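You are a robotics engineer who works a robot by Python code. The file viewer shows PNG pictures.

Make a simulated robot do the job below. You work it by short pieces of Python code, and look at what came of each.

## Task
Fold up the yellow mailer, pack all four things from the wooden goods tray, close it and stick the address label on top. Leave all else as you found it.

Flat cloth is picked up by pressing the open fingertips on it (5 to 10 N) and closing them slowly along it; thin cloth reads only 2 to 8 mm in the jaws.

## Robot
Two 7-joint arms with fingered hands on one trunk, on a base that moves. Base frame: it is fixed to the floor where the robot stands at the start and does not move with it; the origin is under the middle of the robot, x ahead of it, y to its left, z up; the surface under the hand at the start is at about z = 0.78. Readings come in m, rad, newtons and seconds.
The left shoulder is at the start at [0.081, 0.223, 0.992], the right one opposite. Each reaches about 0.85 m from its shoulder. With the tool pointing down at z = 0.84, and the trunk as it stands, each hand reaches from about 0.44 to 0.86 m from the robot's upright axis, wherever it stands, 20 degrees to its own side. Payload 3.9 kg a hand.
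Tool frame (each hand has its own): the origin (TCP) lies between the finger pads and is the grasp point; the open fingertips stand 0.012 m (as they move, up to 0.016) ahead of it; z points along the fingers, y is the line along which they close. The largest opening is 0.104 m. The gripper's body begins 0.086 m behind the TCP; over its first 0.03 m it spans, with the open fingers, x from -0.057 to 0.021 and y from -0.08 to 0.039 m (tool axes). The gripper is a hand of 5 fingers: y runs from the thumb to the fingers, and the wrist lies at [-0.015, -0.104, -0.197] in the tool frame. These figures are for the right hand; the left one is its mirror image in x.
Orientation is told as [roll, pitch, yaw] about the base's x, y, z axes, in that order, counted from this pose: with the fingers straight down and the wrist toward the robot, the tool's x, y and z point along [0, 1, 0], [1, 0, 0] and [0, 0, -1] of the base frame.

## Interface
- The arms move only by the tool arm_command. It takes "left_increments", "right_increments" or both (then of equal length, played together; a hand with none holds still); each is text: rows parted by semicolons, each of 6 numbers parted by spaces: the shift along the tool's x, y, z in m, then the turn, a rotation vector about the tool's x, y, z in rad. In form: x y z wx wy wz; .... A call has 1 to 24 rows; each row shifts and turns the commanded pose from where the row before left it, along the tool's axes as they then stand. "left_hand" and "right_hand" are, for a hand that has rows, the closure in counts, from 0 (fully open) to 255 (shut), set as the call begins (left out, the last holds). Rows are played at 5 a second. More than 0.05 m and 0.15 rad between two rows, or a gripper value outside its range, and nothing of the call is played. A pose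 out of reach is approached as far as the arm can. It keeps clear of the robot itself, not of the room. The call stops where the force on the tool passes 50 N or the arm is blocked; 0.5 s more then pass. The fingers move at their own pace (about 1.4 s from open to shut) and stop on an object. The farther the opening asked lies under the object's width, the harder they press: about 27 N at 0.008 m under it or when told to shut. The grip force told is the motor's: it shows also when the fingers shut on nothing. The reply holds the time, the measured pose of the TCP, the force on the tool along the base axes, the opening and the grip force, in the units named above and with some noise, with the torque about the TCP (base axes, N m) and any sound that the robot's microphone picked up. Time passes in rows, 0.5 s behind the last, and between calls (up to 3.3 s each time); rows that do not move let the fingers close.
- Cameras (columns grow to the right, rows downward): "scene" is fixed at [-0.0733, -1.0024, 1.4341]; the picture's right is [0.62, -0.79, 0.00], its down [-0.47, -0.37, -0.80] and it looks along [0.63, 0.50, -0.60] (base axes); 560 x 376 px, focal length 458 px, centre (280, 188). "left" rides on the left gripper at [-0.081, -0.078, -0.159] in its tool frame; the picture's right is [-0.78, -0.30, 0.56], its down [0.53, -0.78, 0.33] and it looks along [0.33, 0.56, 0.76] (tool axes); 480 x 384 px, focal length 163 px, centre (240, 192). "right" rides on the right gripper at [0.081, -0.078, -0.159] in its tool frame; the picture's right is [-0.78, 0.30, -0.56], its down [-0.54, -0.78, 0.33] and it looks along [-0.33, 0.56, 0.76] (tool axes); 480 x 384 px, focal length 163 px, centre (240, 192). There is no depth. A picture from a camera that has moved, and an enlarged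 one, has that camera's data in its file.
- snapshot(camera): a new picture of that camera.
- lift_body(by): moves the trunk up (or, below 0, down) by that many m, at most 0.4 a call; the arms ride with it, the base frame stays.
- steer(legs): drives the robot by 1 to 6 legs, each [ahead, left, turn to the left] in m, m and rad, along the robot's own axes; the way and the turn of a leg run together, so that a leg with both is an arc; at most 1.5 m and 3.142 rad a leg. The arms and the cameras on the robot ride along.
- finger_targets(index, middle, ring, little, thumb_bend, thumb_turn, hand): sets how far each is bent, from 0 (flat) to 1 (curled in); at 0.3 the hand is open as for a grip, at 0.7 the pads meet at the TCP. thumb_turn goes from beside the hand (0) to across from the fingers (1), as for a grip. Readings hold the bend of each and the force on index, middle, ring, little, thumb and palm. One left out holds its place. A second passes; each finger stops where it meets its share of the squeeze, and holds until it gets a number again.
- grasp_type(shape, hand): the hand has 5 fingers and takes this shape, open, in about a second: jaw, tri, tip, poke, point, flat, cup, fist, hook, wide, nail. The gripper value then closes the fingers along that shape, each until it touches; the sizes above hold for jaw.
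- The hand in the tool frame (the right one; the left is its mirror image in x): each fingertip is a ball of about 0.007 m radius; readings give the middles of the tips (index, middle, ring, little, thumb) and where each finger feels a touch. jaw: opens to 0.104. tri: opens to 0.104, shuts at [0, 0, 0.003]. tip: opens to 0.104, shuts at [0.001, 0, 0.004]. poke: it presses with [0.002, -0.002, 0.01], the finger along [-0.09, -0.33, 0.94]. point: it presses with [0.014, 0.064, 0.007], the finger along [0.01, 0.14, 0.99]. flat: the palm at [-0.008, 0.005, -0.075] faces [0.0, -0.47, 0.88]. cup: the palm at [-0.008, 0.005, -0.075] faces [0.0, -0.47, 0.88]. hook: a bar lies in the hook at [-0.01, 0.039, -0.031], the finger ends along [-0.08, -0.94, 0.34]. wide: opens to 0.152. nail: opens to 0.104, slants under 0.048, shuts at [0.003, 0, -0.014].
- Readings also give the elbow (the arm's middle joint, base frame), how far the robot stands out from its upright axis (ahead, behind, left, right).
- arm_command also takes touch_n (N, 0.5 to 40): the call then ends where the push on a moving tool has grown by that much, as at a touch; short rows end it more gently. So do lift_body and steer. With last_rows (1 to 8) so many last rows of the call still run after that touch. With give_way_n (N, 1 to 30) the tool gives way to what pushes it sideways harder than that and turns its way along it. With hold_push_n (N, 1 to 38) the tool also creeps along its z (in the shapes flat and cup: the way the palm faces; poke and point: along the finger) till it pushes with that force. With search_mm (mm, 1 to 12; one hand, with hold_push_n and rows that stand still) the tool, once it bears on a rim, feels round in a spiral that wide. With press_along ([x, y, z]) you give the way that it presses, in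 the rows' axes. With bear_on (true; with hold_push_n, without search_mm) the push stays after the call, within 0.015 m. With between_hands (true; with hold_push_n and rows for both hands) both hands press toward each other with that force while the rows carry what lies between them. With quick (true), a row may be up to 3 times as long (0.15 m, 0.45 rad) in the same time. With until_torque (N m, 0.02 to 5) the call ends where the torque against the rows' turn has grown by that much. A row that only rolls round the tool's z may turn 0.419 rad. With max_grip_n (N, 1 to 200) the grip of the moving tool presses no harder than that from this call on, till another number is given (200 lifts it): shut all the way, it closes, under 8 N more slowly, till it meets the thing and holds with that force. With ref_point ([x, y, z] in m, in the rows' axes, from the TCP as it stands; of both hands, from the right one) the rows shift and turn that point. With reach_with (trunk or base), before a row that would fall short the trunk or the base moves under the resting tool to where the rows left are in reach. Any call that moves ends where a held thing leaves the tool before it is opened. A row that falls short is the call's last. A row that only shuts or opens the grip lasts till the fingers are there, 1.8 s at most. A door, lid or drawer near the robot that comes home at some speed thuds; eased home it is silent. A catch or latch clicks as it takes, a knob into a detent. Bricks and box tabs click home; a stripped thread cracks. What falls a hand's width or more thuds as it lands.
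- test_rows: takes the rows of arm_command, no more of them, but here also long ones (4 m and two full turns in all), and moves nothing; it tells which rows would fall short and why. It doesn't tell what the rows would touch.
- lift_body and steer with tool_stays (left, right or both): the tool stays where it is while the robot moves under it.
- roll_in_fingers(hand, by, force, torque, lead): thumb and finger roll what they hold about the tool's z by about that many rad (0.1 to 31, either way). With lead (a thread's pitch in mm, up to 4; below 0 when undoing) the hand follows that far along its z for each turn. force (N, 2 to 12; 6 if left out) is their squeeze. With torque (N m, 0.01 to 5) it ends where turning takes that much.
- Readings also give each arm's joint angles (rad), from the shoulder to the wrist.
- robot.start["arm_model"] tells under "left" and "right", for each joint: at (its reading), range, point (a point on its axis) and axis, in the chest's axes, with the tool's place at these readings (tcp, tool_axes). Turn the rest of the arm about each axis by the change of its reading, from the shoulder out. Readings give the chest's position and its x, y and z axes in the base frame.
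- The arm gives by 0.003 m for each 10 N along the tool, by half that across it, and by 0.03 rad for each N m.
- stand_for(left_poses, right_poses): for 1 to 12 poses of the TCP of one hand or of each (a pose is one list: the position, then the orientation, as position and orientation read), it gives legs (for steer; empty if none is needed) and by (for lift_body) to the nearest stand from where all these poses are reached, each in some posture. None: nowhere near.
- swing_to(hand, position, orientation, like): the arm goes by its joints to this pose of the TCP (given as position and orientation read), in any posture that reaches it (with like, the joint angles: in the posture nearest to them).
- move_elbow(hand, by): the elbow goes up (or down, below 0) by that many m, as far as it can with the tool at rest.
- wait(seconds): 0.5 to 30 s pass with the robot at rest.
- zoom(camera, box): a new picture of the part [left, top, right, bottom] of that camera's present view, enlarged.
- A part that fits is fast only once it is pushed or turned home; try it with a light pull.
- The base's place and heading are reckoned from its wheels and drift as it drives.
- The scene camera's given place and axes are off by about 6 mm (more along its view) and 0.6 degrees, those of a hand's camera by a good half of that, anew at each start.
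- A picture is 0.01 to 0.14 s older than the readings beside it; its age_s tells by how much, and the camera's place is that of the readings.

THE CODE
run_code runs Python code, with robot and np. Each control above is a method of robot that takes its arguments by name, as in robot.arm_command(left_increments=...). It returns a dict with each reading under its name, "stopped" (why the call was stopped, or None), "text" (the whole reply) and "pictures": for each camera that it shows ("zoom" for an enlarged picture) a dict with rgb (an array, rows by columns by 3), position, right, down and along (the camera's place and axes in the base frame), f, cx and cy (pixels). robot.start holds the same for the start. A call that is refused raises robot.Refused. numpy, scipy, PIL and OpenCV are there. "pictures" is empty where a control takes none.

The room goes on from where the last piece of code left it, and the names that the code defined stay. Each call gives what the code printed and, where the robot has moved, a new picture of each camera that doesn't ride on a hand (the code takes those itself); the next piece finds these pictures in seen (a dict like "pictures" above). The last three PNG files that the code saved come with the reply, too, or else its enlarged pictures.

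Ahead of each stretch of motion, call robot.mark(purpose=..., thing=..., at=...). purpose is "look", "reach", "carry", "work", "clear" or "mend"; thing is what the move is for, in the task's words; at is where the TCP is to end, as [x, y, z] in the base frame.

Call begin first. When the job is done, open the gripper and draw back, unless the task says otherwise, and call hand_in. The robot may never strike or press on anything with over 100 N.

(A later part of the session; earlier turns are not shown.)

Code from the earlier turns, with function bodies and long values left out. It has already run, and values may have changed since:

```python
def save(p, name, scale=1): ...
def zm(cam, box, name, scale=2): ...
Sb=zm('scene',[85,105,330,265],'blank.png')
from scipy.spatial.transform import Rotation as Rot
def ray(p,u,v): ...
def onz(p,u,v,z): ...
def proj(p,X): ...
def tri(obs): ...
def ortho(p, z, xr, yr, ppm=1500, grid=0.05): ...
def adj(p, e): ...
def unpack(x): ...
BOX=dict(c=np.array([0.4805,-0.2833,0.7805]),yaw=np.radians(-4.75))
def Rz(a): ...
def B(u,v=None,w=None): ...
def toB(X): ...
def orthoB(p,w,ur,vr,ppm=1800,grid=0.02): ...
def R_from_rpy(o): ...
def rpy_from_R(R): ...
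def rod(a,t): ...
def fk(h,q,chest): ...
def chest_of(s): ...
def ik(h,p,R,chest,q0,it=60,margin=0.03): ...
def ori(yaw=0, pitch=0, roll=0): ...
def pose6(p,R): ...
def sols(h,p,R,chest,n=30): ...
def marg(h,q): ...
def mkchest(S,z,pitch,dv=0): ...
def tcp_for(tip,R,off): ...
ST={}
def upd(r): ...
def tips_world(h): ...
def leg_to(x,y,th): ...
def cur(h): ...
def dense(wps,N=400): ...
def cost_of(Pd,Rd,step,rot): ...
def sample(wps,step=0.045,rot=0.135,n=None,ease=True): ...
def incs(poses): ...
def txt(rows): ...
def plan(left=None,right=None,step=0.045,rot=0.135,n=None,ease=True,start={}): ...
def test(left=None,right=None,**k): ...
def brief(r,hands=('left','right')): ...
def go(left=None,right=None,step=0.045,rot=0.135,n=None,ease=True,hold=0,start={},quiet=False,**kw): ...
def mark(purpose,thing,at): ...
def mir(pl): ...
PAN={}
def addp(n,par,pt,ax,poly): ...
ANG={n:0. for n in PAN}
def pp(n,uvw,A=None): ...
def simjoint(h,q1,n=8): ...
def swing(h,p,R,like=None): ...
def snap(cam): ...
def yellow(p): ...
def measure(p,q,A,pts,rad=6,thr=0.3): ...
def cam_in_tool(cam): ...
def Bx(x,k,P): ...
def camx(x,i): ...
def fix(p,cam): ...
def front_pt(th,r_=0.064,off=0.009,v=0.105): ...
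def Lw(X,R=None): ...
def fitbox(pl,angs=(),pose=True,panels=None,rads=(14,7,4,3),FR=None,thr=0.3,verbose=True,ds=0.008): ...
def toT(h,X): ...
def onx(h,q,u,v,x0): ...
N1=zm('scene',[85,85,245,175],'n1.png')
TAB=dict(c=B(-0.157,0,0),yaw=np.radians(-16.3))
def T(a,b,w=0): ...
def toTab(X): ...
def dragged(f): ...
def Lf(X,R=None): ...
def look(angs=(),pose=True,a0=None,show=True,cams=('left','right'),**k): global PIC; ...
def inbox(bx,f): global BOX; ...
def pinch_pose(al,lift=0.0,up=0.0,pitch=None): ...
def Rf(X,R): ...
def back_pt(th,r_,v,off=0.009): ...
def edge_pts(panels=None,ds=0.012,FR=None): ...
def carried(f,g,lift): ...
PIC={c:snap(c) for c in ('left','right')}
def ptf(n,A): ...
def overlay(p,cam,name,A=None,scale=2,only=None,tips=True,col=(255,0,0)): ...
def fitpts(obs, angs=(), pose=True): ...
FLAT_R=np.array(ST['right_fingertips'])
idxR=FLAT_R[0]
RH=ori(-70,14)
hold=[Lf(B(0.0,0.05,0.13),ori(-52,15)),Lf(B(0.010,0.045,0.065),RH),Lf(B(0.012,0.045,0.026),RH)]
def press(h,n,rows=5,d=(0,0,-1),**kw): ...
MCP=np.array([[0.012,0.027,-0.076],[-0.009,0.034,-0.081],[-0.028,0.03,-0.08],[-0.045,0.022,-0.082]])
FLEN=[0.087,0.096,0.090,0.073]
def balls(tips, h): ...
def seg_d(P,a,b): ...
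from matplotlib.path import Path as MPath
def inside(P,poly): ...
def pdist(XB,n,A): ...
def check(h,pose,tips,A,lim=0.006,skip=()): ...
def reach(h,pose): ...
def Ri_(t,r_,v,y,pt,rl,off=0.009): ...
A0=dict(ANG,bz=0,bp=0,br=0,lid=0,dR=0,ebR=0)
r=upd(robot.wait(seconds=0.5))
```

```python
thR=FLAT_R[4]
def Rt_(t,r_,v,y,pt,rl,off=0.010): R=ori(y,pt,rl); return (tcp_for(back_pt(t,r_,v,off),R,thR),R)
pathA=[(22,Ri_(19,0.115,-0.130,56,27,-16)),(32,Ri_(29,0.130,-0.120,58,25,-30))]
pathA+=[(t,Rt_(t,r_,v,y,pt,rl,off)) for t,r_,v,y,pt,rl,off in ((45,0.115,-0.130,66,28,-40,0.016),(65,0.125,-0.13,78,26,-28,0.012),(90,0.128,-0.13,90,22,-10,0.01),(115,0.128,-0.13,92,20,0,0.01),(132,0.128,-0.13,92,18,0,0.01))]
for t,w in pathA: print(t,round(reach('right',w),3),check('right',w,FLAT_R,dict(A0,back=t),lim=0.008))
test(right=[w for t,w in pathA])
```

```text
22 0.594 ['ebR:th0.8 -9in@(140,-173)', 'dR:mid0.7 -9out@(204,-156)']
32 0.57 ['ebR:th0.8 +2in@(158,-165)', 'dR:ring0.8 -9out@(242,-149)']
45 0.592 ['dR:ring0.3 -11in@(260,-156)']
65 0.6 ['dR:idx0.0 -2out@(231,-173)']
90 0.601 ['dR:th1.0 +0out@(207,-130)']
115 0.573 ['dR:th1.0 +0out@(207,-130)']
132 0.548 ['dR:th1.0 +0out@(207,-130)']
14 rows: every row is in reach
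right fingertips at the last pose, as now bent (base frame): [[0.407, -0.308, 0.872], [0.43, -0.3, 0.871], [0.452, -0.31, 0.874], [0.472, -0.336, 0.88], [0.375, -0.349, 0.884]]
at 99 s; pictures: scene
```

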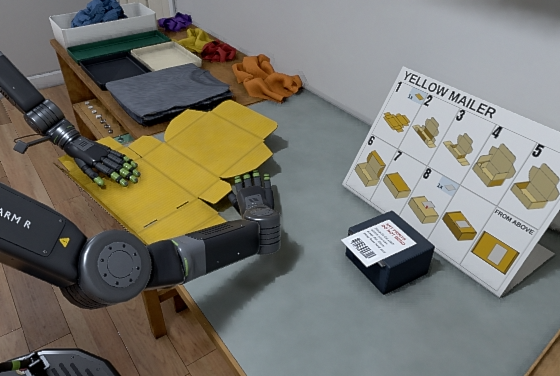

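```python
mark('work','back wall of the yellow mailer',pathA[-1][1][0])
press('left',21,rows=5,bear_on=True)
go(right=[w for t,w in pathA[:3]],step=0.014,rot=0.08)
ANG.update(bz=0,bp=0,br=0,back=48,ebR=0,dR=5)
look(['back','lid','dR','front','ebR'],rads=(14,8,4,3),cams=('left','right','scene'))
print(check('right',cur('right'),ST['right_fingertips'],ANG))
```

```text
> left_mean force: [0.49, 1.35, 17.53]
  > left_touch: [[-0.0116, 0.0963, -0.0205], [0.0111, 0.1059, -0.017], [0.0329, 0.0972, -0.0198], -, -]
  > right_mean force: [0.24, -1.0, -4.57]
  > right_touch: [[0.0159, 0.0996, -0.0325], -, -, -, [0.0434, 0.0594, -0.0514]]
  > left joints allow a turn about the tool's z of: [4.538, -0.175]
L tcpB [-28.6 126.3 -47.1] ypr [-70.1  18.2   0.9] F_B [ 0.3  1.2 17.5] w 0.0001 ff [2.5, 10.7, 4.9, 0.0, 0.1, 0.0] q [ 1.33  0.71 -2.34  1.54  0.85  0.33  0.3 ]
R tcpB [ 154.7 -218.   -34.6] ypr [55.6 28.9 -8.2] F_B [ 0.6 -2.  -5.5] w 0.0959 ff [3.1, 0.0, 0.0, 0.1, 1.4, 0.0] q [ 0.62  0.48 -0.58  0.8   2.01 -0.82 -1.77]
  > left_touch: [[-0.0124, 0.0946, -0.0202], [0.0118, 0.1045, -0.0161], [0.0327, 0.0964, -0.0184], -, -]
  > right joints allow a turn about the tool's z of: [2.443, -4.014]
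L tcpB [-24.3 127.8 -46.6] ypr [-68.9  18.4   0.4] F_B [ 5.9  3.3 19.9] w 0.0959 ff [2.4, 14.0, 3.4, 0.0, 0.0, 0.0] q [ 1.32  0.71 -2.32  1.53  0.86  0.33  0.31]
R tcpB [ 230.2 -185.1   44.2] ypr [ 65.7  28.2 -39.9] F_B [0.4 0.1 1.3] w 0.0001 ff [0.0, 0.0, 0.0, 0.1, 0.0, 0.0] q [ 0.74  0.41 -0.56  0.84  1.93 -0.75 -2.2 ]
fit: c [ 0.4015 -0.2182  0.7807] yaw 0.89 moved(B) [12.3  4.1  0. ] {'back': np.float64(1.1), 'lid': np.float64(56.9), 'dR': np.float64(49.0), 'front': np.float64(79.0), 'ebR': np.float64(32.8)} n [40, 28, 82] med 0.55
['dR:idx0.8 -4out@(239,-151)']
at 105 s; pictures: scene, l.png, r.png, s.png
```

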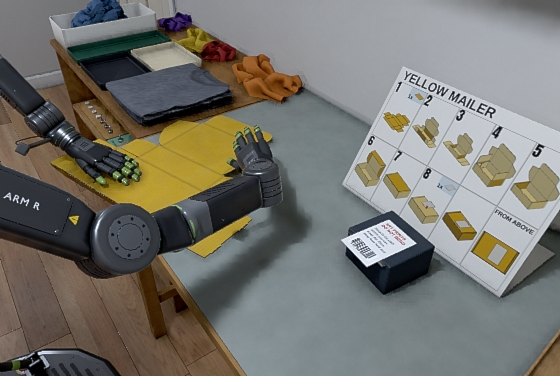

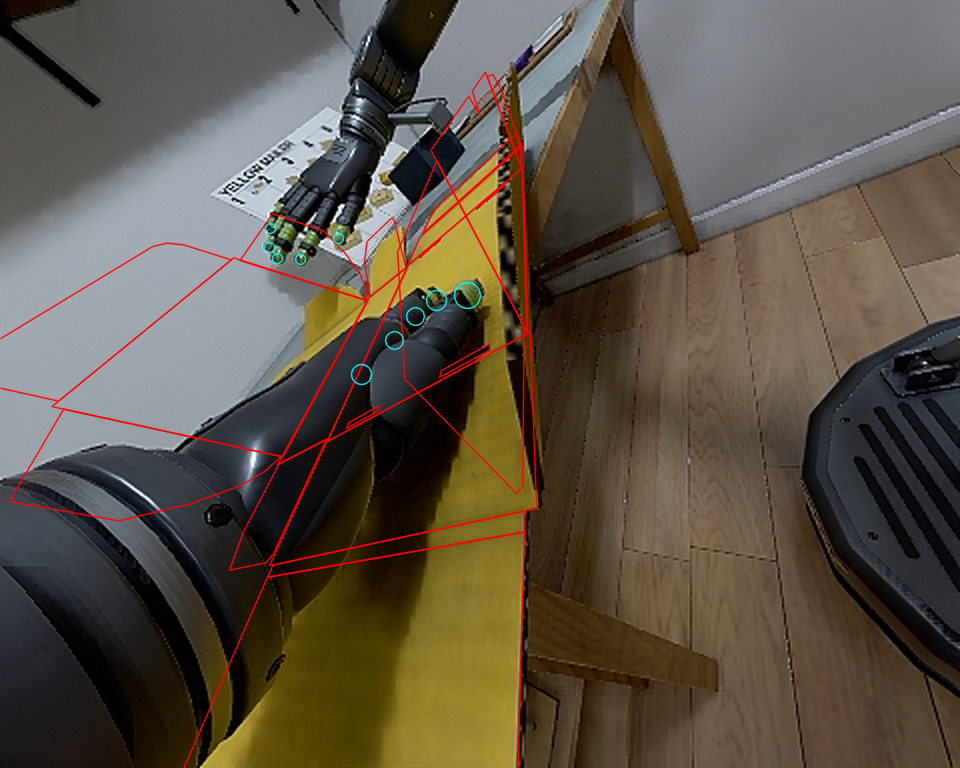

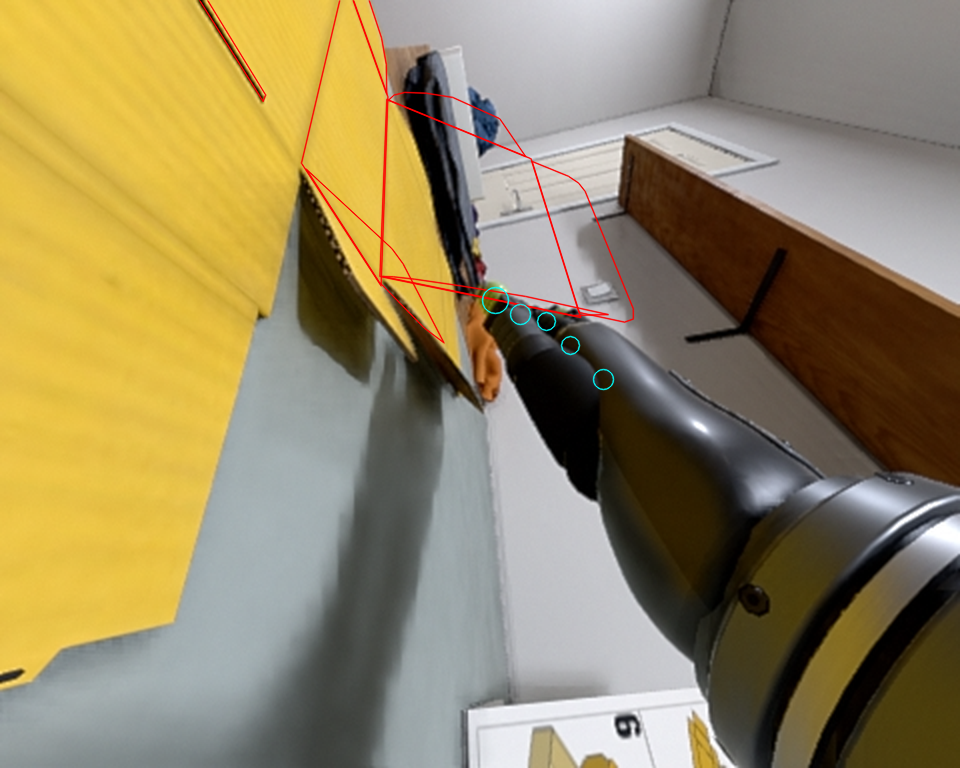

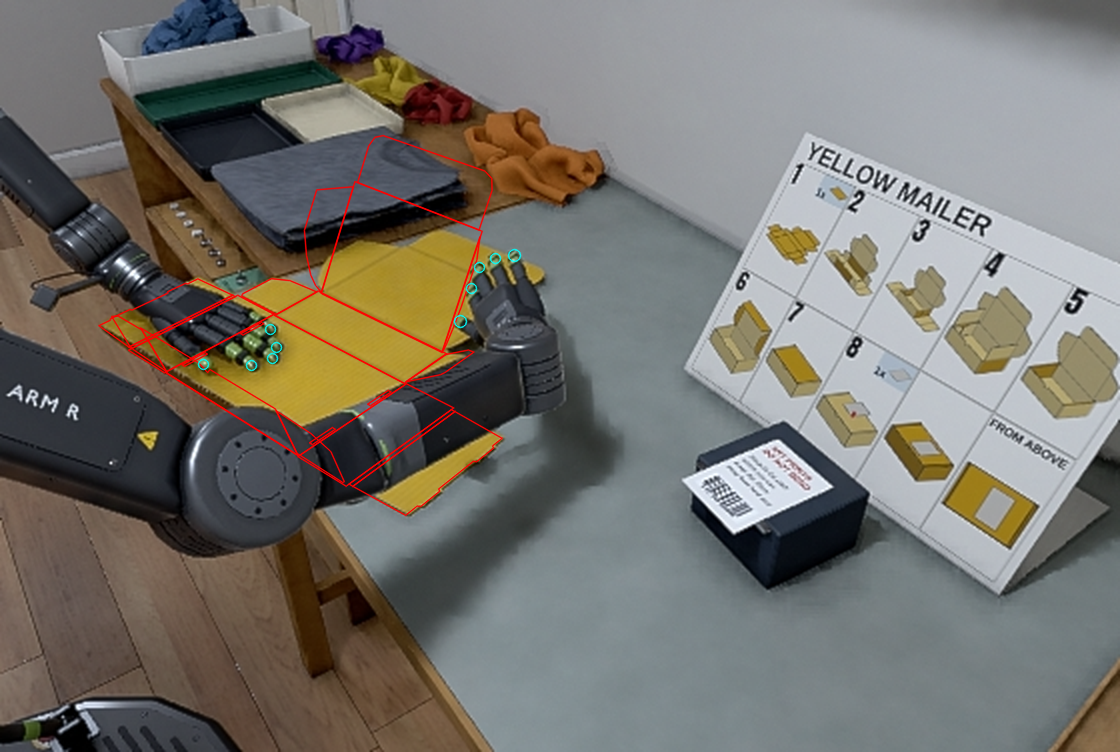

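```python
ANG.update(back=2,lid=0,dR=0,front=66,ebR=15)
PIC['scene']=zm('scene',[45,95,295,263],'s.png')
fitbox(list(PIC.items()),angs=['back','lid','dR','front','ebR'],rads=(12,8,4,3))
for c in PIC: overlay(PIC[c],c,c[0]+'.png')
print(toTab(BOX['c']),toB(tips_world('left')))
for n,uv in (('dL',(277,172)),('tuck',(373,86)),('ebL',(134,192))): print(n,toTab(B(pp(n,np.array([*uv,0])/1000))))
print('clothes corner',toTab(onz(fix(Sb,'scene'),300/2,118/2,0.7807)),toTab(onz(fix(Sb,'scene'),680/2,8/2,0.7807)))
print('neighbour corner',toTab(onz(fix(N1,'scene'),330/2,385/2,0.7807)))
```

```text
fit: c [ 0.4015 -0.2183  0.7807] yaw 0.9 moved(B) [ 0.  -0.1  0. ] {'back': np.float64(4.3), 'lid': np.float64(-3.5), 'dR': np.float64(32.2), 'front': np.float64(60.6), 'ebR': np.float64(19.2)} n [107, 73, 123] med 0.47
[0.0562 0.0617 0.    ] [[-0.0125  0.0427  0.0083]
 [ 0.0132  0.0374  0.0059]
 [ 0.0307  0.0528  0.0061]
 [ 0.0473  0.082   0.0119]
 [-0.0507  0.081   0.0151]]
dL [0.2698 0.3079 0.007 ]
tuck [0.3869 0.2541 0.0083]
ebL [0.1274 0.2847 0.0041]
clothes corner [ 0.1859  0.3234 -0.    ] [ 0.4581  0.3195 -0.    ]
neighbour corner [ 0.1371  0.3381 -0.    ]
at 105 s; pictures: l.png, r.png, s.png
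```

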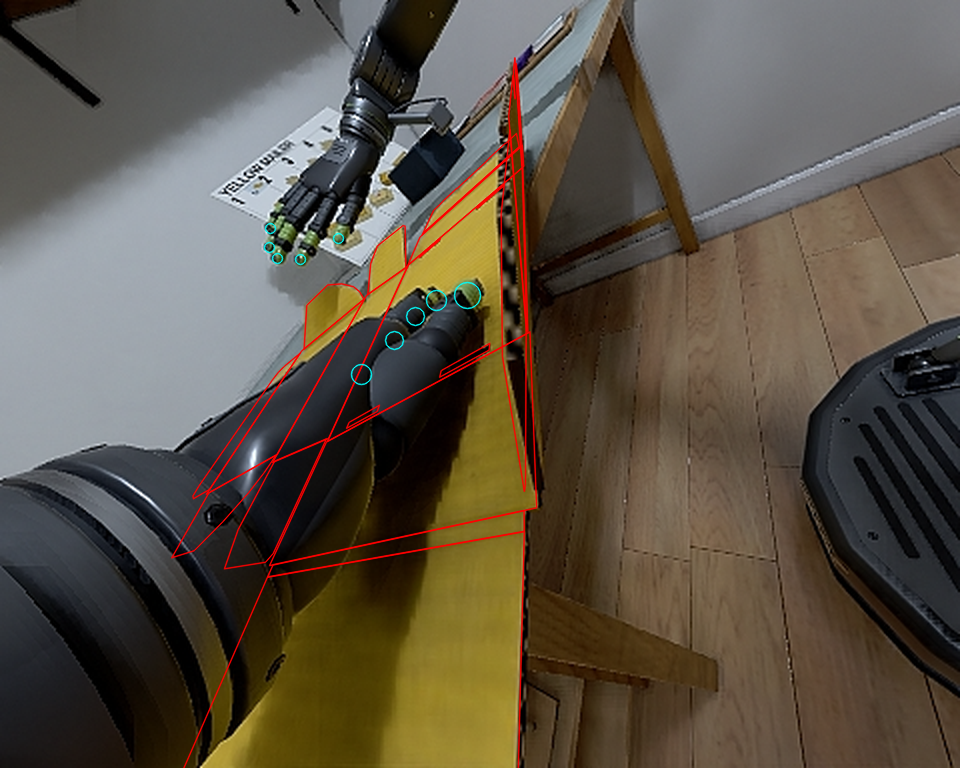

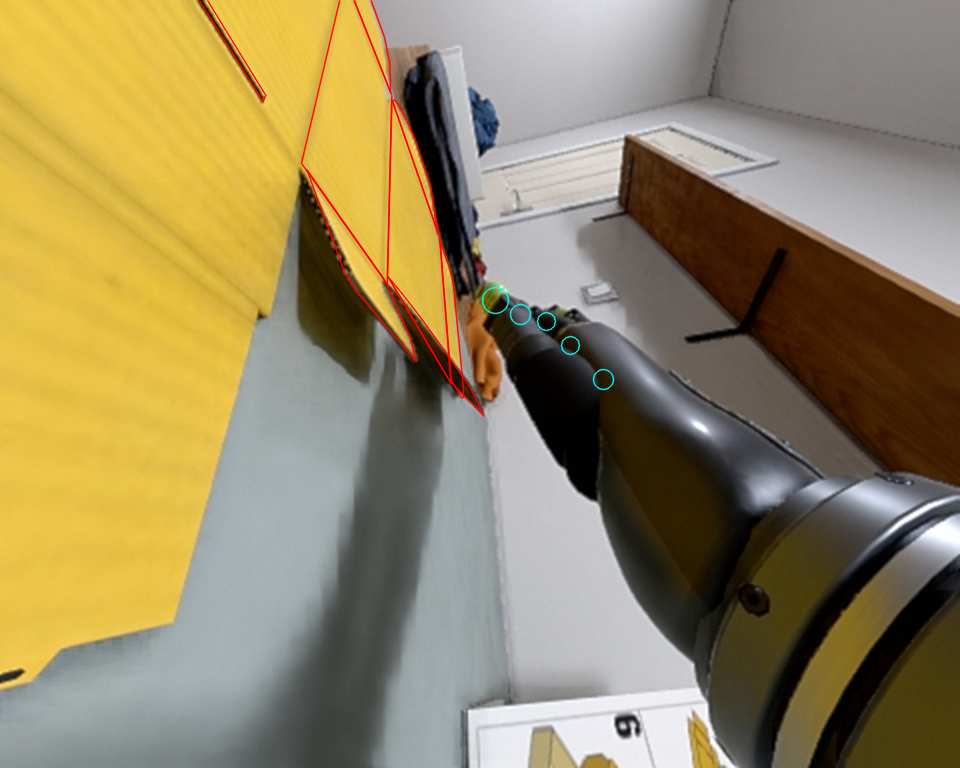

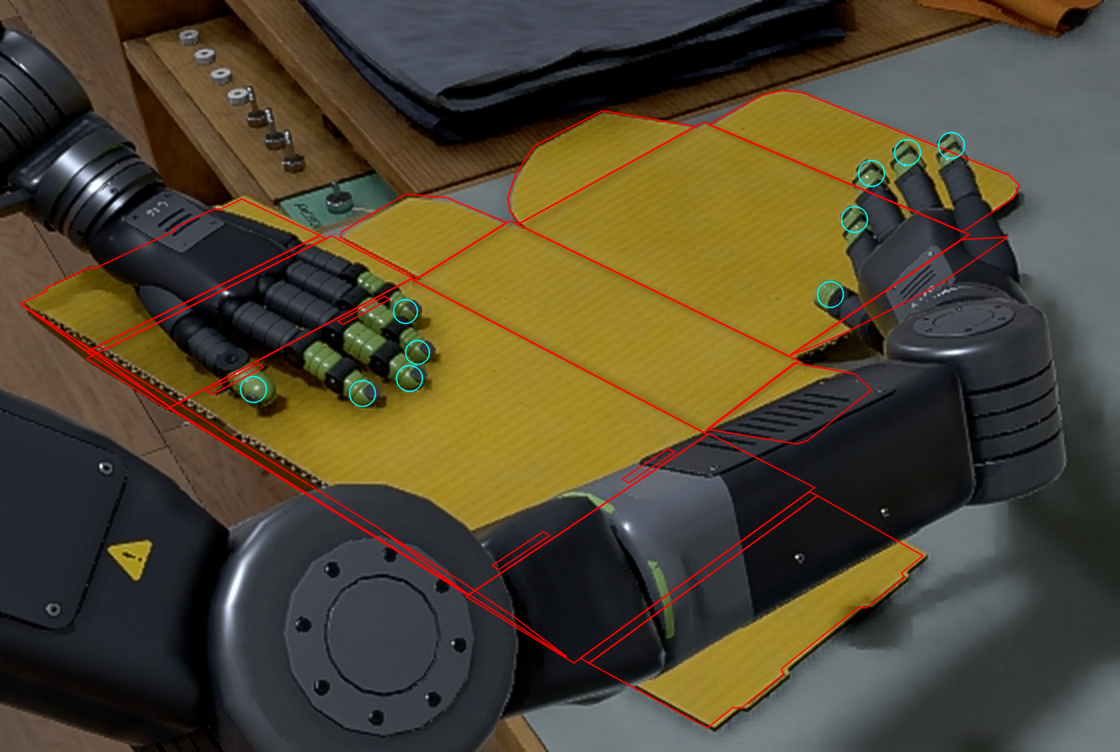

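```python
piv=tips_world('left')[1:3].mean(0); piv[2]=BOX['c'][2]
def turned(dy):
    dR=Rz(np.radians(dy)); return dict(c=piv+dR@(BOX['c']-piv),yaw=BOX['yaw']+np.radians(dy))
DY=-23
def pullpose(dy,du=0.0,w=0.0075): return inbox(turned(dy),lambda:Rf(B(0.081+du,-0.238,w),ori(15-dy*0.5,0)))
appr=[Rf(B(0.17,-0.21,0.09),ori(35,10,-15)),pullpose(0,0.02,0.035),pullpose(0,0.012,0.011)]
pull=[pullpose(d) for d in np.linspace(0,DY,5)]
test(right=appr+pull)
for w in appr: print(check('right',w,FLAT_R,ANG))
NEW=turned(DY); print(toTab(NEW['c']))
def rigid(pose,dth):
    c=B(0.079,0,0.001); dR=Rz(BOX['yaw'])@Rot.from_euler('y',-np.radians(dth)).as_matrix()@Rz(-BOX['yaw']); return (c+dR@(pose[0]-c),dR@pose[1])
def trial():
    A=dict(ANG,lid=0,dR=32,ebR=19)
    ent=[Rf(B(0.215,-0.18,0.009),ori(72,18)),Rf(B(0.228,-0.082,0.009),ori(72,18))]
    for w,bk in zip(ent,(4,10)): print(round(reach('right',w),3),check('right',w,FLAT_R,dict(A,back=bk)))
    for th in (20,40,60,80,100):
        w=rigid(Rf(B(0.228,-0.075,-0.009),ori(75,26,0)),th); print(th,round(reach('right',w),3),check('right',w,FLAT_R,dict(A,back=th)))
inbox(NEW,trial)
```

```text
14 rows: every row is in reach
right fingertips at the last pose, as now bent (base frame): [[0.354, -0.437, 0.79], [0.369, -0.458, 0.789], [0.362, -0.48, 0.792], [0.343, -0.504, 0.805], [0.316, -0.41, 0.816]]
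[]
[]
['iR:idx1.0 +5in@(76,-219)', 'table:mid1.0 +4']
[0.0375 0.0686 0.    ]
0.582 ['table:mid1.0 +2']
0.586 ['back:th1.0 +3in@(163,-119)', 'lid:mid0.7 -9out@(220,-110)', 'ebR:th0.8 +3out@(162,-143)', 'dR:mid0.5 -10out@(217,-124)', 'table:mid1.0 +2']
20 0.591 ['back:th1.0 +5out@(163,-117)', 'lid:ring0.8 -9out@(241,-106)', 'dR:mid0.5 -11in@(215,-120)', 'iR:cam +5in@(59,-283)']
40 0.557 ['back:th1.0 +5out@(163,-117)', 'lid:ring0.8 -9out@(241,-106)', 'dR:mid0.5 -11in@(215,-120)', 'iR:cam -4in@(48,-283)', 'table:cam -2']
60 0.527 ['back:th1.0 +5out@(163,-117)', 'lid:ring0.8 -9out@(241,-106)', 'dR:mid0.5 -11in@(215,-120)', 'iR:cam -15in@(41,-283)', 'table:cam -14']
80 0.506 ['back:th1.0 +5out@(163,-117)', 'lid:ring0.8 -9out@(241,-106)', 'dR:mid0.5 -11in@(215,-120)', 'iR:cam -20out@(39,-283)', 'table:cam -27']
100 0.499 ['back:th1.0 +4out@(163,-117)', 'lid:ring0.8 -9out@(241,-106)', 'dR:mid0.5 -11in@(215,-120)', 'iR:cam -11out@(42,-283)', 'table:cam -41']
at 105 s; pictures: scene
```

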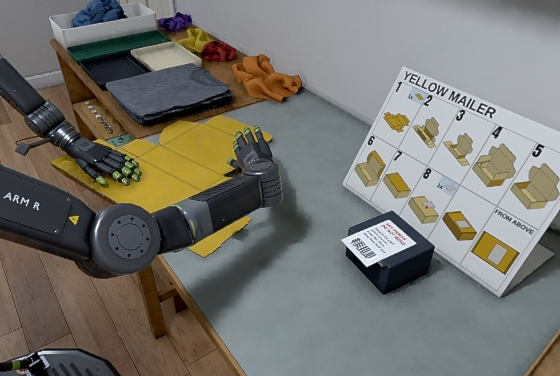

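```python
mark('mend','yellow mailer',pull[-1][0])
press('left',5,rows=6)
go(right=appr,step=0.04,quiet=True)
press('right',2.5,rows=5)
print(toB(tips_world('right')),toB(tips_world('left')))
look([],pose=False,cams=('left','right'))
```

```text
> left_mean force: [5.05, 0.62, 12.95]
  > left_touch: [-, [0.009, 0.1037, -0.0136], [0.0322, 0.0942, -0.0144], -, -]
  > right_mean force: [-0.02, 0.08, 0.12]
  > left joints allow a turn about the tool's z of: [4.538, -0.175]
L tcpB [-23.3 127.1 -38.1] ypr [-77.   16.2   0.2] F_B [ 4.   0.7 10. ] w 0.0002 ff [0.0, 8.9, 0.6, 0.0, 0.1, 0.0] q [ 1.37  0.71 -2.35  1.58  0.85  0.28  0.34]
R tcpB [ 191.1 -216.6   44.6] ypr [ 58.1  28.2 -39.7] F_B [-0.1  0.2  0. ] w 0.0001 ff [0.1, 0.0, 0.0, 0.0, 0.0, 0.0] q [ 0.74  0.42 -0.56  0.84  1.93 -0.75 -2.2 ]
  > left_mean force: [1.94, 2.12, 6.46]
  > left_touch: [-, [0.0102, 0.1043, -0.0147], -, -, -]
  > right_mean force: [-0.2, -0.09, 0.45]
  > right_touch: [[0.0121, 0.0943, -0.0154], -, -, -, -]
  > right joints allow a turn about the tool's z of: [3.665, -2.967]
L tcpB [-25.7 127.5 -40.4] ypr [-77.3  15.6   0.3] F_B [0.1 1.7 7.1] w 0.0002 ff [0.0, 5.9, 0.3, 0.0, 0.0, 0.0] q [ 1.38  0.71 -2.36  1.58  0.85  0.27  0.34]
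R tcpB [ -13.4 -258.5  -15.6] ypr [15.1  0.4 -0.3] F_B [-0.6 -0.7  0.8] w 0.0001 ff [0.3, 0.1, 0.0, 0.1, 0.0, 0.0] q [ 0.45  0.88 -0.81  1.71  0.73 -0.8   0.3 ]
[[ 0.0754 -0.2231  0.0075]
 [ 0.0917 -0.2416  0.0047]
 [ 0.0892 -0.2653  0.0085]
 [ 0.0737 -0.2918  0.0214]
 [ 0.0307 -0.2049  0.0315]] [[-0.0185  0.0414  0.0092]
 [ 0.0048  0.0359  0.0078]
 [ 0.0246  0.0507  0.0087]
 [ 0.0416  0.0784  0.0151]
 [-0.0563  0.0785  0.0194]]
at 111 s; pictures: scene, l.png, r.png
```

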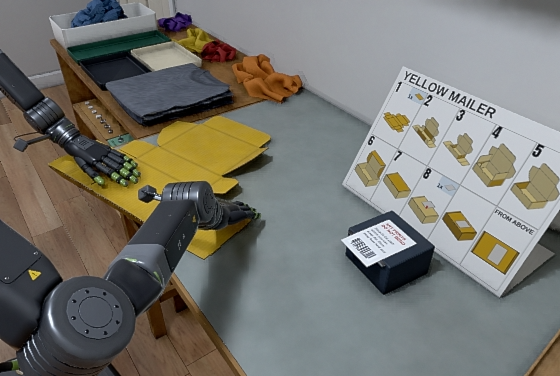

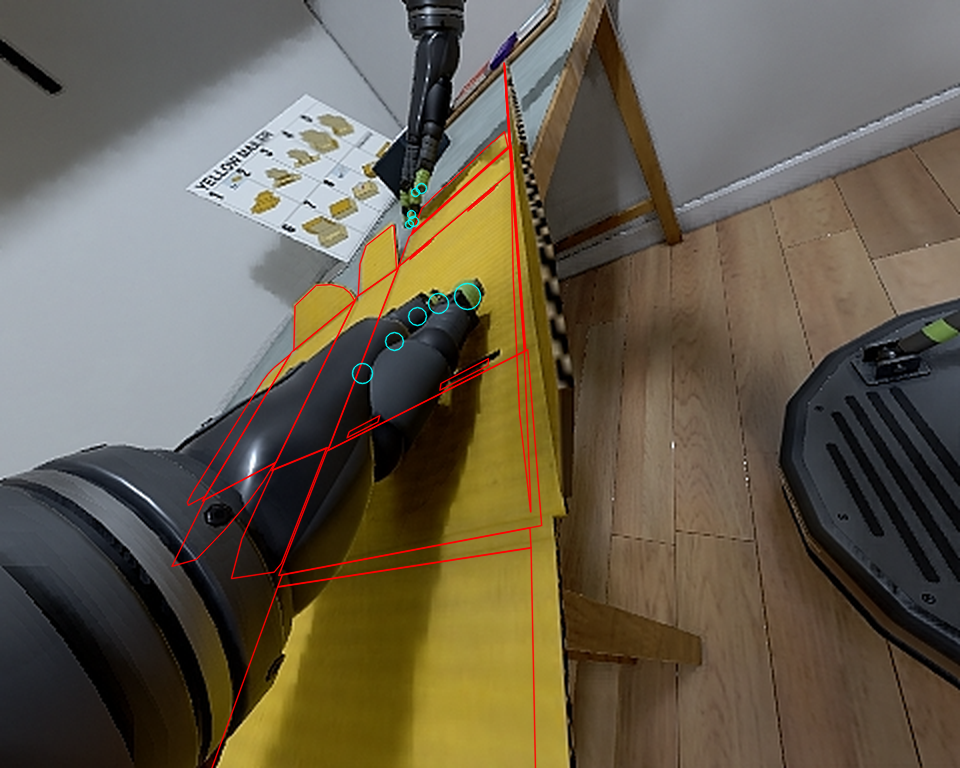

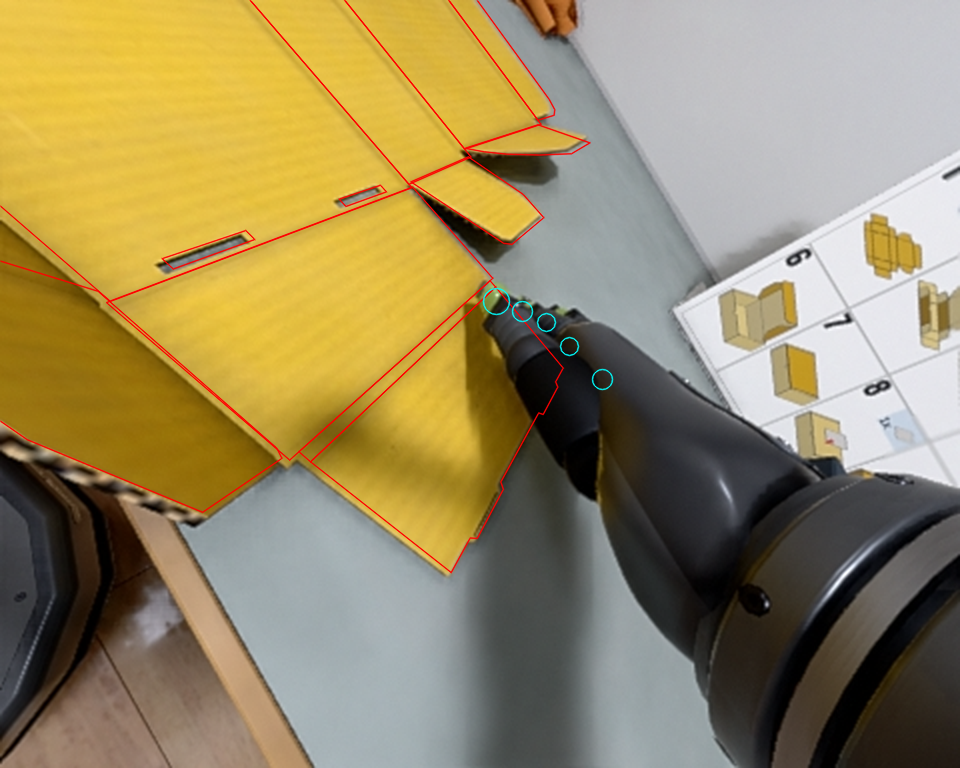

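```python
BOX['c'][2]=0.7797; TAB['c'][2]=0.7797
fitbox(list(PIC.items()),angs=['back','lid','dR','front','ebR'],rads=(12,8,4,3))
piv=tips_world('left')[1].copy(); piv[2]=BOX['c'][2]; print(toB(piv),toB(tips_world('right')[1]))
DY=-21.0-np.degrees(BOX['yaw']); print(DY)
def about(pose,dy,shift=np.zeros(3)):
    dR=Rz(np.radians(dy)); return (piv+dR@(pose[0]+shift-piv),dR@pose[1])
gap=toB(tips_world('right')[1])[0]-(0.074+0.005)
sh=Rz(BOX['yaw'])@np.array([-gap,0,-0.001])
lw=[about(cur('left'),d) for d in np.linspace(0,DY,6)[1:]]
rw=[about(cur('right'),d,sh*min(1,abs(d)/4)) for d in np.linspace(0,DY,6)[1:]]
test(left=lw,right=rw)
mark('mend','yellow mailer',rw[-1][0])
go(left=lw,right=rw,step=0.012)
BOX.update(turned(DY))
look(['back','lid','dR','front','ebR'],rads=(14,8,4,3),cams=('left','right','scene'))
print(toTab(BOX['c']),toB(tips_world('left')))
```

```text
fit: c [ 0.3966 -0.2186  0.7797] yaw 1.56 moved(B) [-5.  -0.3  0. ] {'back': np.float64(4.7), 'lid': np.float64(-4.1), 'dR': np.float64(34.3), 'front': np.float64(63.2), 'ebR': np.float64(20.6)} n [89, 94] med 0.29
[0.0102 0.036  0.    ] [ 0.0939 -0.2424  0.0057]
-22.555448159343968
5 rows: every row is in reach
left fingertips at the last pose, as now bent (base frame): [[0.384, -0.169, 0.784], [0.404, -0.184, 0.781], [0.427, -0.178, 0.783], [0.454, -0.157, 0.789], [0.364, -0.121, 0.796]]
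right fingertips at the last pose, as now bent (base frame): [[0.362, -0.442, 0.787], [0.37, -0.466, 0.786], [0.358, -0.487, 0.789], [0.335, -0.506, 0.802], [0.327, -0.41, 0.812]]
  > left_touch: [-, [0.0106, 0.1051, -0.0148], [0.0328, 0.0959, -0.0182], -, -]
  > right_touch: [-, [-0.0095, 0.1048, -0.0136], -, -, -]
  > left joints allow a turn about the tool's z of: [4.363, -4.189]
  > right joints allow a turn about the tool's z of: [1.745, -4.538]
L tcpB [ 14.2 130.4 -40.3] ypr [-101.3   15.8   -0.1] F_B [-0.5 -0.8  6.3] w 0.0959 ff [0.1, 6.1, 0.5, 0.0, 0.0, 0.0] q [ 1.4   0.51 -2.43  1.16  0.23  0.77  0.85]
R tcpB [-135.6 -220.7  -12.2] ypr [-8.3  0.6 -0.3] F_B [ 0.5 -0.3  4.3] w 0.0001 ff [0.1, 3.4, 0.1, 0.0, 0.0, 0.0] q [-0.01  0.88 -0.64  2.17  0.1  -1.13  0.99]
fit: c [ 0.3688 -0.2306  0.7797] yaw -20.87 moved(B) [ -7.1 -22.3   0. ] {'back': np.float64(1.2), 'lid': np.float64(8.4), 'dR': np.float64(48.5), 'front': np.float64(74.0), 'ebR': np.float64(5.5)} n [56, 10, 33] med 0.73
[0.0282 0.0407 0.    ] [[-0.0097  0.061   0.0097]
 [ 0.0145  0.0545  0.008 ]
 [ 0.0342  0.068   0.0091]
 [ 0.0514  0.0965  0.015 ]
 [-0.0465  0.0992  0.02  ]]
at 115 s; pictures: scene, l.png, r.png, s.png
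```

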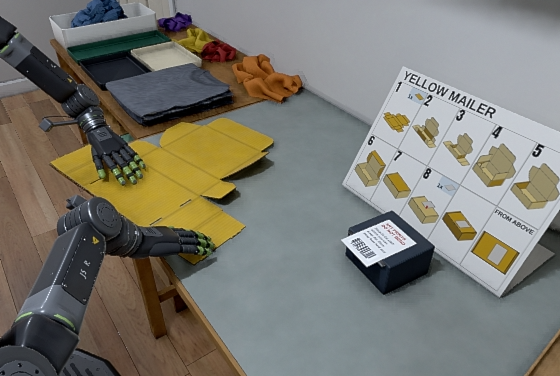

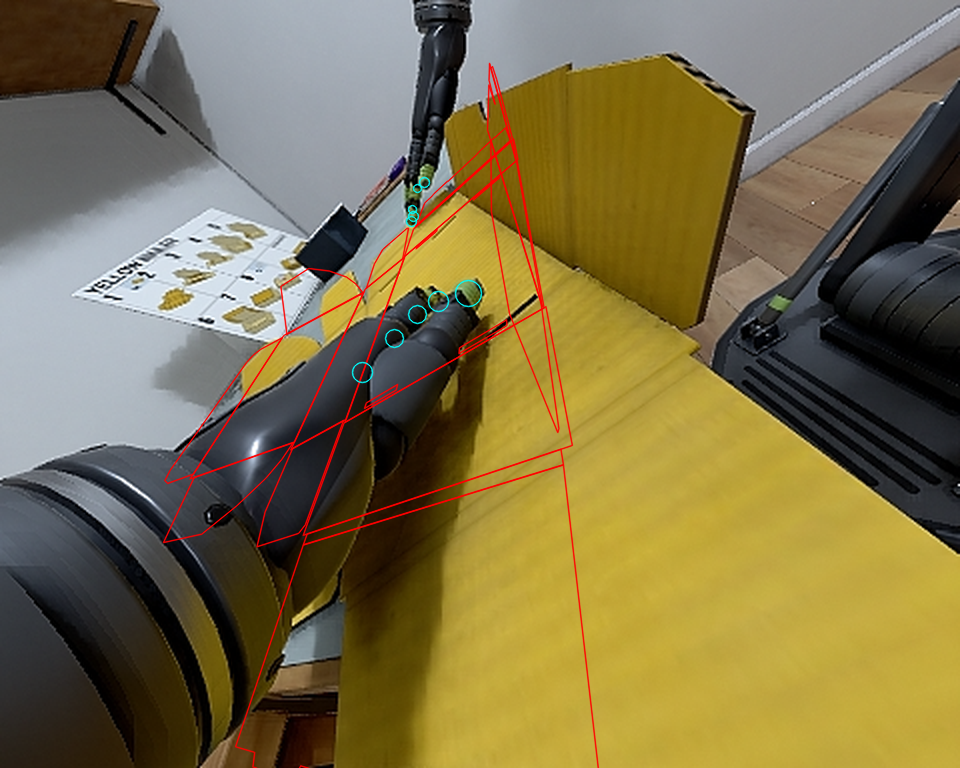

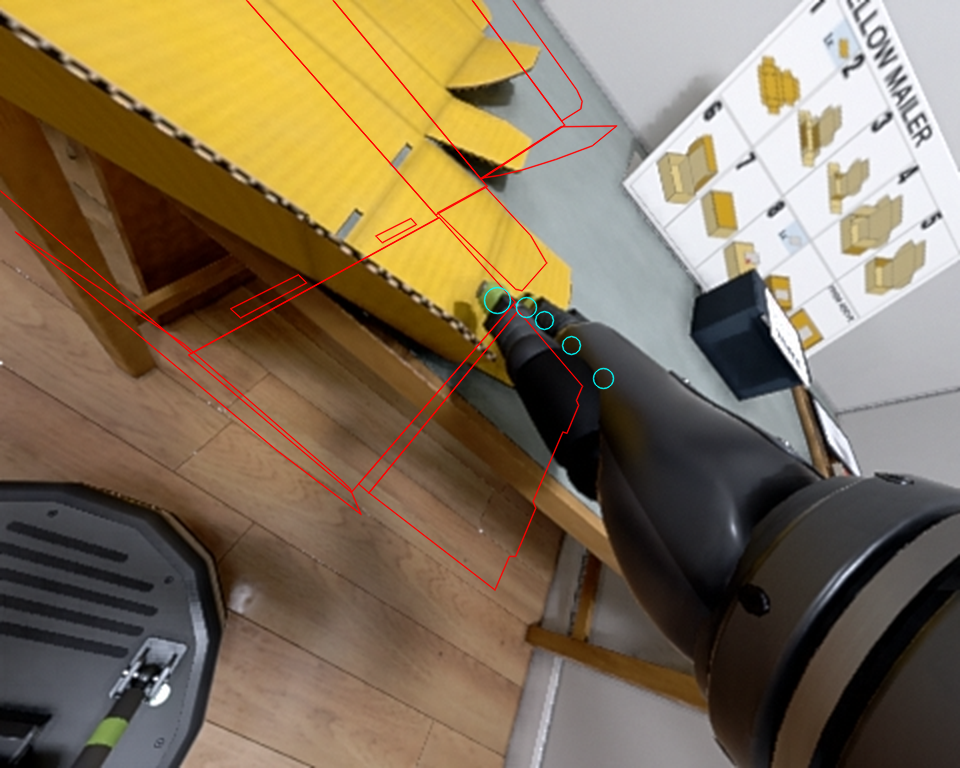

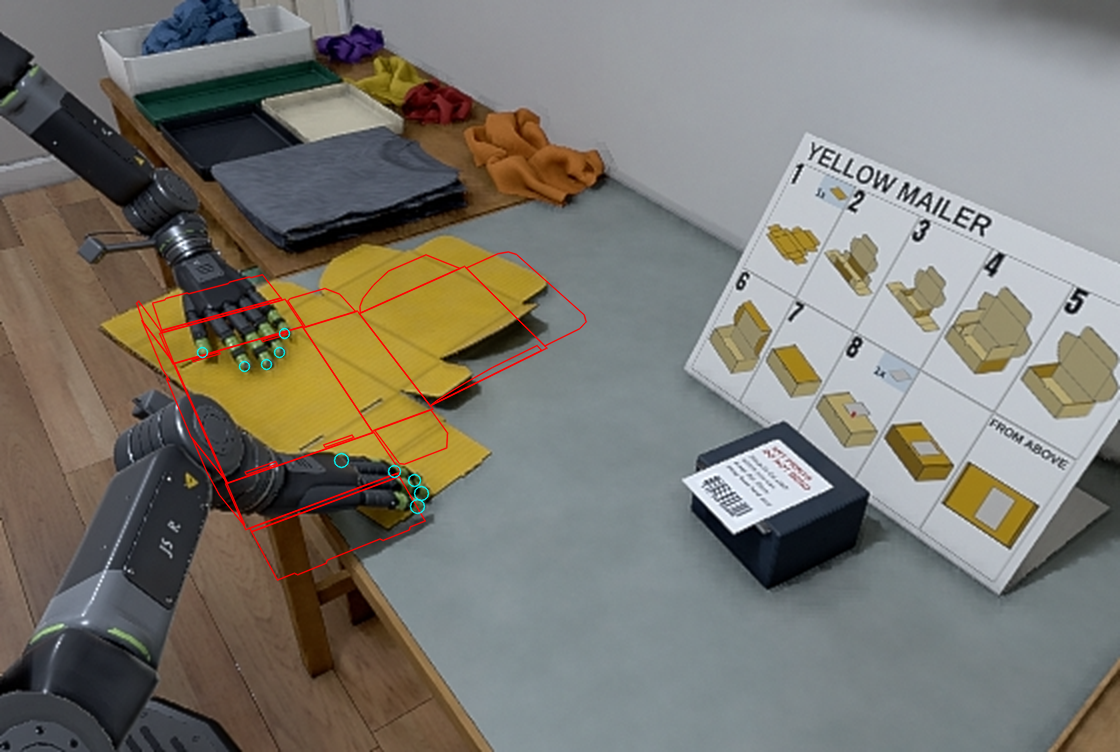

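```python
BOX['c']=np.array([0.3966,-0.2186,0.7797]); BOX['yaw']=np.radians(1.56); BOX.update(turned(-3)); ANG.update(back=4.7,lid=-4.1,dR=34,front=64,ebR=20)
fitpts([('right',PIC['right'],'base',(-42,-114),(350,224)),('right',PIC['right'],'base',(42,-114),(402,156)),('right',PIC['right'],'iR',(72.7,-271.3),(571,268)),('scene',PIC['scene'],'iR',(72.7,-271.3),(490,452)),('scene',PIC['scene'],'iL',(-72.7,271.3),(101,327)),('left',PIC['left'],'oL',(-80,194),(699,345))])
fitbox(list(PIC.items()),angs=['back','lid','dR','front','ebR'],rads=(8,4,3))
for c in ('right','left'): overlay(PIC[c],c,c[0]+'.png')
print(toTab(BOX['c']),toB(tips_world('left')),toB(tips_world('right')))
piv=tips_world('left')[1].copy(); piv[2]=BOX['c'][2]
DY=-21.0-np.degrees(BOX['yaw'])
def Rx_(X,R): return (tcp_for(X,R,idxR),R)
def earpose(dy,du=0.0,w=0.02): return inbox(turned(dy),lambda:Rx_(B(-0.079+du,-0.162,w),ori(100,10)))
p,R=cur('right')
appr=[(p+[0,0,0.03],R),Rx_(B(-0.02,-0.22,0.085),ori(45,5)),earpose(0,0.035,0.06),earpose(0,0.012)]
pull=[earpose(d,-0.003) for d in np.linspace(0,DY,4)]
test(right=appr+pull)
for w in sample([cur('right')]+appr,n=12)[0]: print(check('right',w,FLAT_R,ANG))
print(check('right',pull[0],FLAT_R,ANG))
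```

```text
pts: c [ 0.3917 -0.2184  0.7797] yaw -1.37 {} res [-1.   1.7  0.2 -0.4  0.5 -0.6  0.8 -1.  -1.2 -0.9 -0.3  0.2]
fit: c [ 0.3902 -0.2183  0.7797] yaw -1.6 moved(B) [-1.4  0.   0. ] {'back': np.float64(4.4), 'lid': np.float64(-3.3), 'dR': np.float64(33.6), 'front': np.float64(61.1), 'ebR': np.float64(19.8)} n [137, 77, 134] med 0.47
[0.0454 0.0585 0.    ] [[-0.0102  0.0479  0.0097]
 [ 0.0106  0.0338  0.008 ]
 [ 0.0336  0.0399  0.0091]
 [ 0.0592  0.0612  0.015 ]
 [-0.0322  0.0961  0.02  ]] [[-0.0197 -0.2257  0.0134]
 [-0.0126 -0.2468  0.0081]
 [-0.0233 -0.2696  0.0127]
 [-0.0468 -0.2893  0.0249]
 [-0.0571 -0.1929  0.0352]]
20 rows: every row is in reach
right fingertips at the last pose, as now bent (base frame): [[0.245, -0.334, 0.798], [0.267, -0.329, 0.793], [0.288, -0.342, 0.796], [0.306, -0.369, 0.804], [0.209, -0.371, 0.813]]
['efR:th0.4 +2in@(-145,-201)', 'iR:mid1.0 -2in@(-11,-248)', 'table:mid1.0 +1']
[]
[]
[]
[]
[]
[]
[]
[]
[]
[]
[]
[]
['efR:idx1.0 -2in@(-97,-162)']
at 115 s; pictures: scene, r.png, l.png
```

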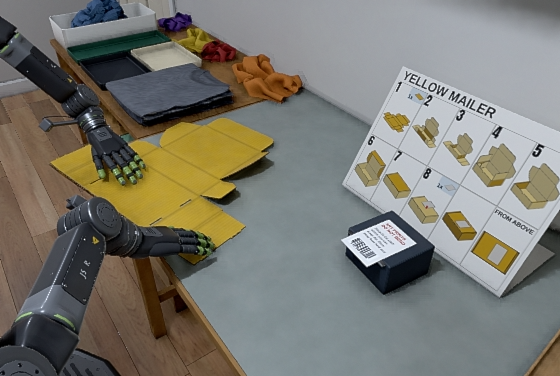

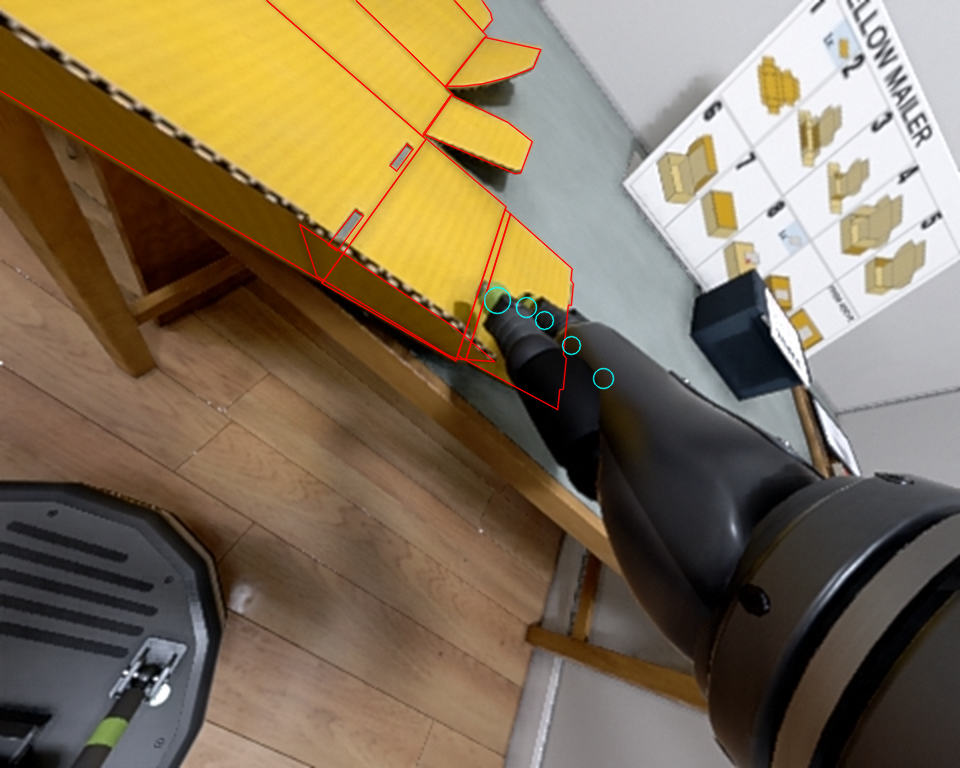

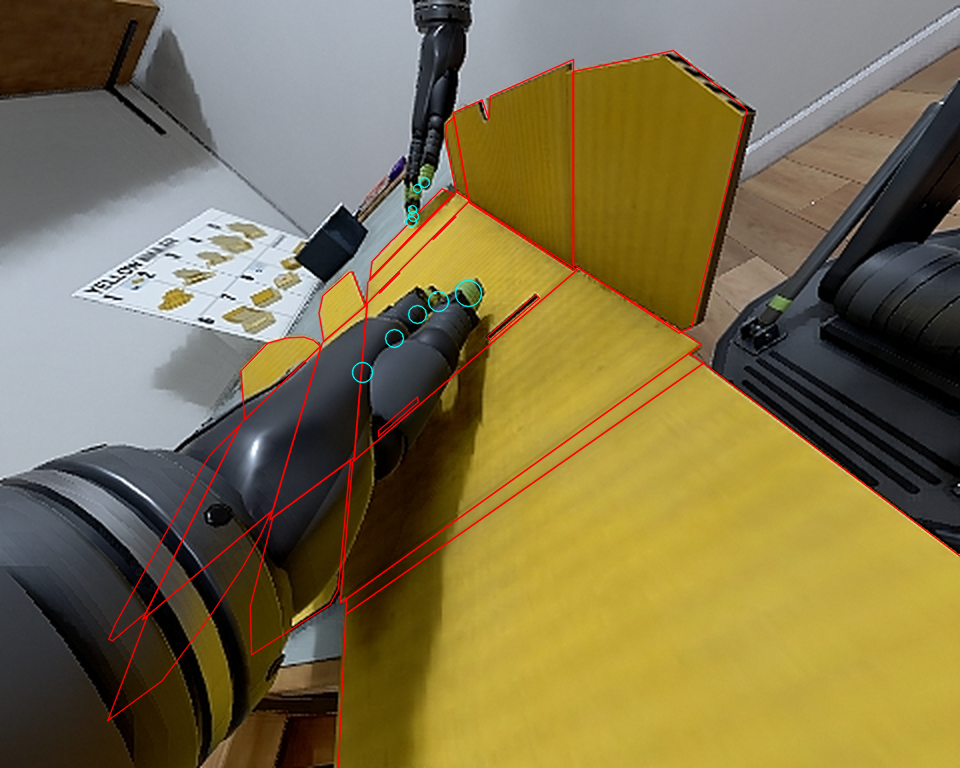

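```python
tipsLp=np.array(ST['left_fingertips']); N_,C_,R_=balls(tipsLp,'left')
def holdclear(u,v,y,pt,rl,bk=135):
    R=ori(y,pt,rl); p=tcp_for(B(u,v,0.0085),R,tipsLp[1]); XB=toB(p+C_@R.T); A=dict(ANG,back=bk,lid=0,front=62,ebR=0,dR=0)
    d1=min((pdist(XB,n,A)[0]*pdist(XB,n,A)[1]-R_)[pdist(XB,n,A)[0]<0.05].min(initial=1) for n in ('back','lid'))
    d1=min(d1,min((pdist(XB,n,A)[0]-R_).min() for n in ('ebL','dL')))
    d2=min((pdist(XB,n,A)[0]-R_).min() for n in ('front','efL'))
    m=np.array([not(n.endswith('1.0') or n.endswith('0.9')) or n.startswith('th') for n in N_]); d3=(XB[m,2]-R_[m]-0.0022).min()
    return d1,d2,d3,XB[[7,15,23],2]
for u in (0.012,0.02,0.028):
  for v in (0.01,-0.01):
    best=max(((min(holdclear(u,v,y,pt,rl)[0],holdclear(u,v,y,pt,rl)[1],holdclear(u,v,y,pt,rl)[2]+0.001),y,pt,rl) for y in (-56,-60,-64,-68,-72) for pt in (14,18,21) for rl in (0,-5)))
    print(u,v,best,holdclear(u,v,*best[1:]))
```

```text
0.012 0.01 (np.float64(0.006190075949911108), -68, 21, -5) (np.float64(0.006872764476313796), np.float64(0.006190075949911108), np.float64(0.006381356888960367), array([0.0111, 0.0085, 0.0069]))
0.012 -0.01 (np.float64(0.006562405220394724), -68, 21, -5) (np.float64(0.00687276447631374), np.float64(0.006562405220394724), np.float64(0.006381356888960367), array([0.0111, 0.0085, 0.0069]))
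0.02 0.01 (np.float64(0.004966507012671843), -64, 21, -5) (np.float64(0.004966507012671843), np.float64(0.005685572928107365), np.float64(0.006381356888960367), array([0.0111, 0.0085, 0.0069]))
0.02 -0.01 (np.float64(0.004966507012671871), -64, 21, -5) (np.float64(0.004966507012671871), np.float64(0.005969800427013634), np.float64(0.006381356888960367), array([0.0111, 0.0085, 0.0069]))
0.028 0.01 (np.float64(0.0036021681898000084), -56, 18, -5) (np.float64(0.0038225280309095184), np.float64(0.0036021681898000084), np.float64(0.007639518784613898), array([0.0117, 0.0085, 0.0074]))
0.028 -0.01 (np.float64(0.003619556379933841), -56, 18, -5) (np.float64(0.0038225280309095323), np.float64(0.003619556379933841), np.float64(0.007639518784613898), array([0.0117, 0.0085, 0.0074]))
at 115 s; pictures: none, as the robot has not moved
```

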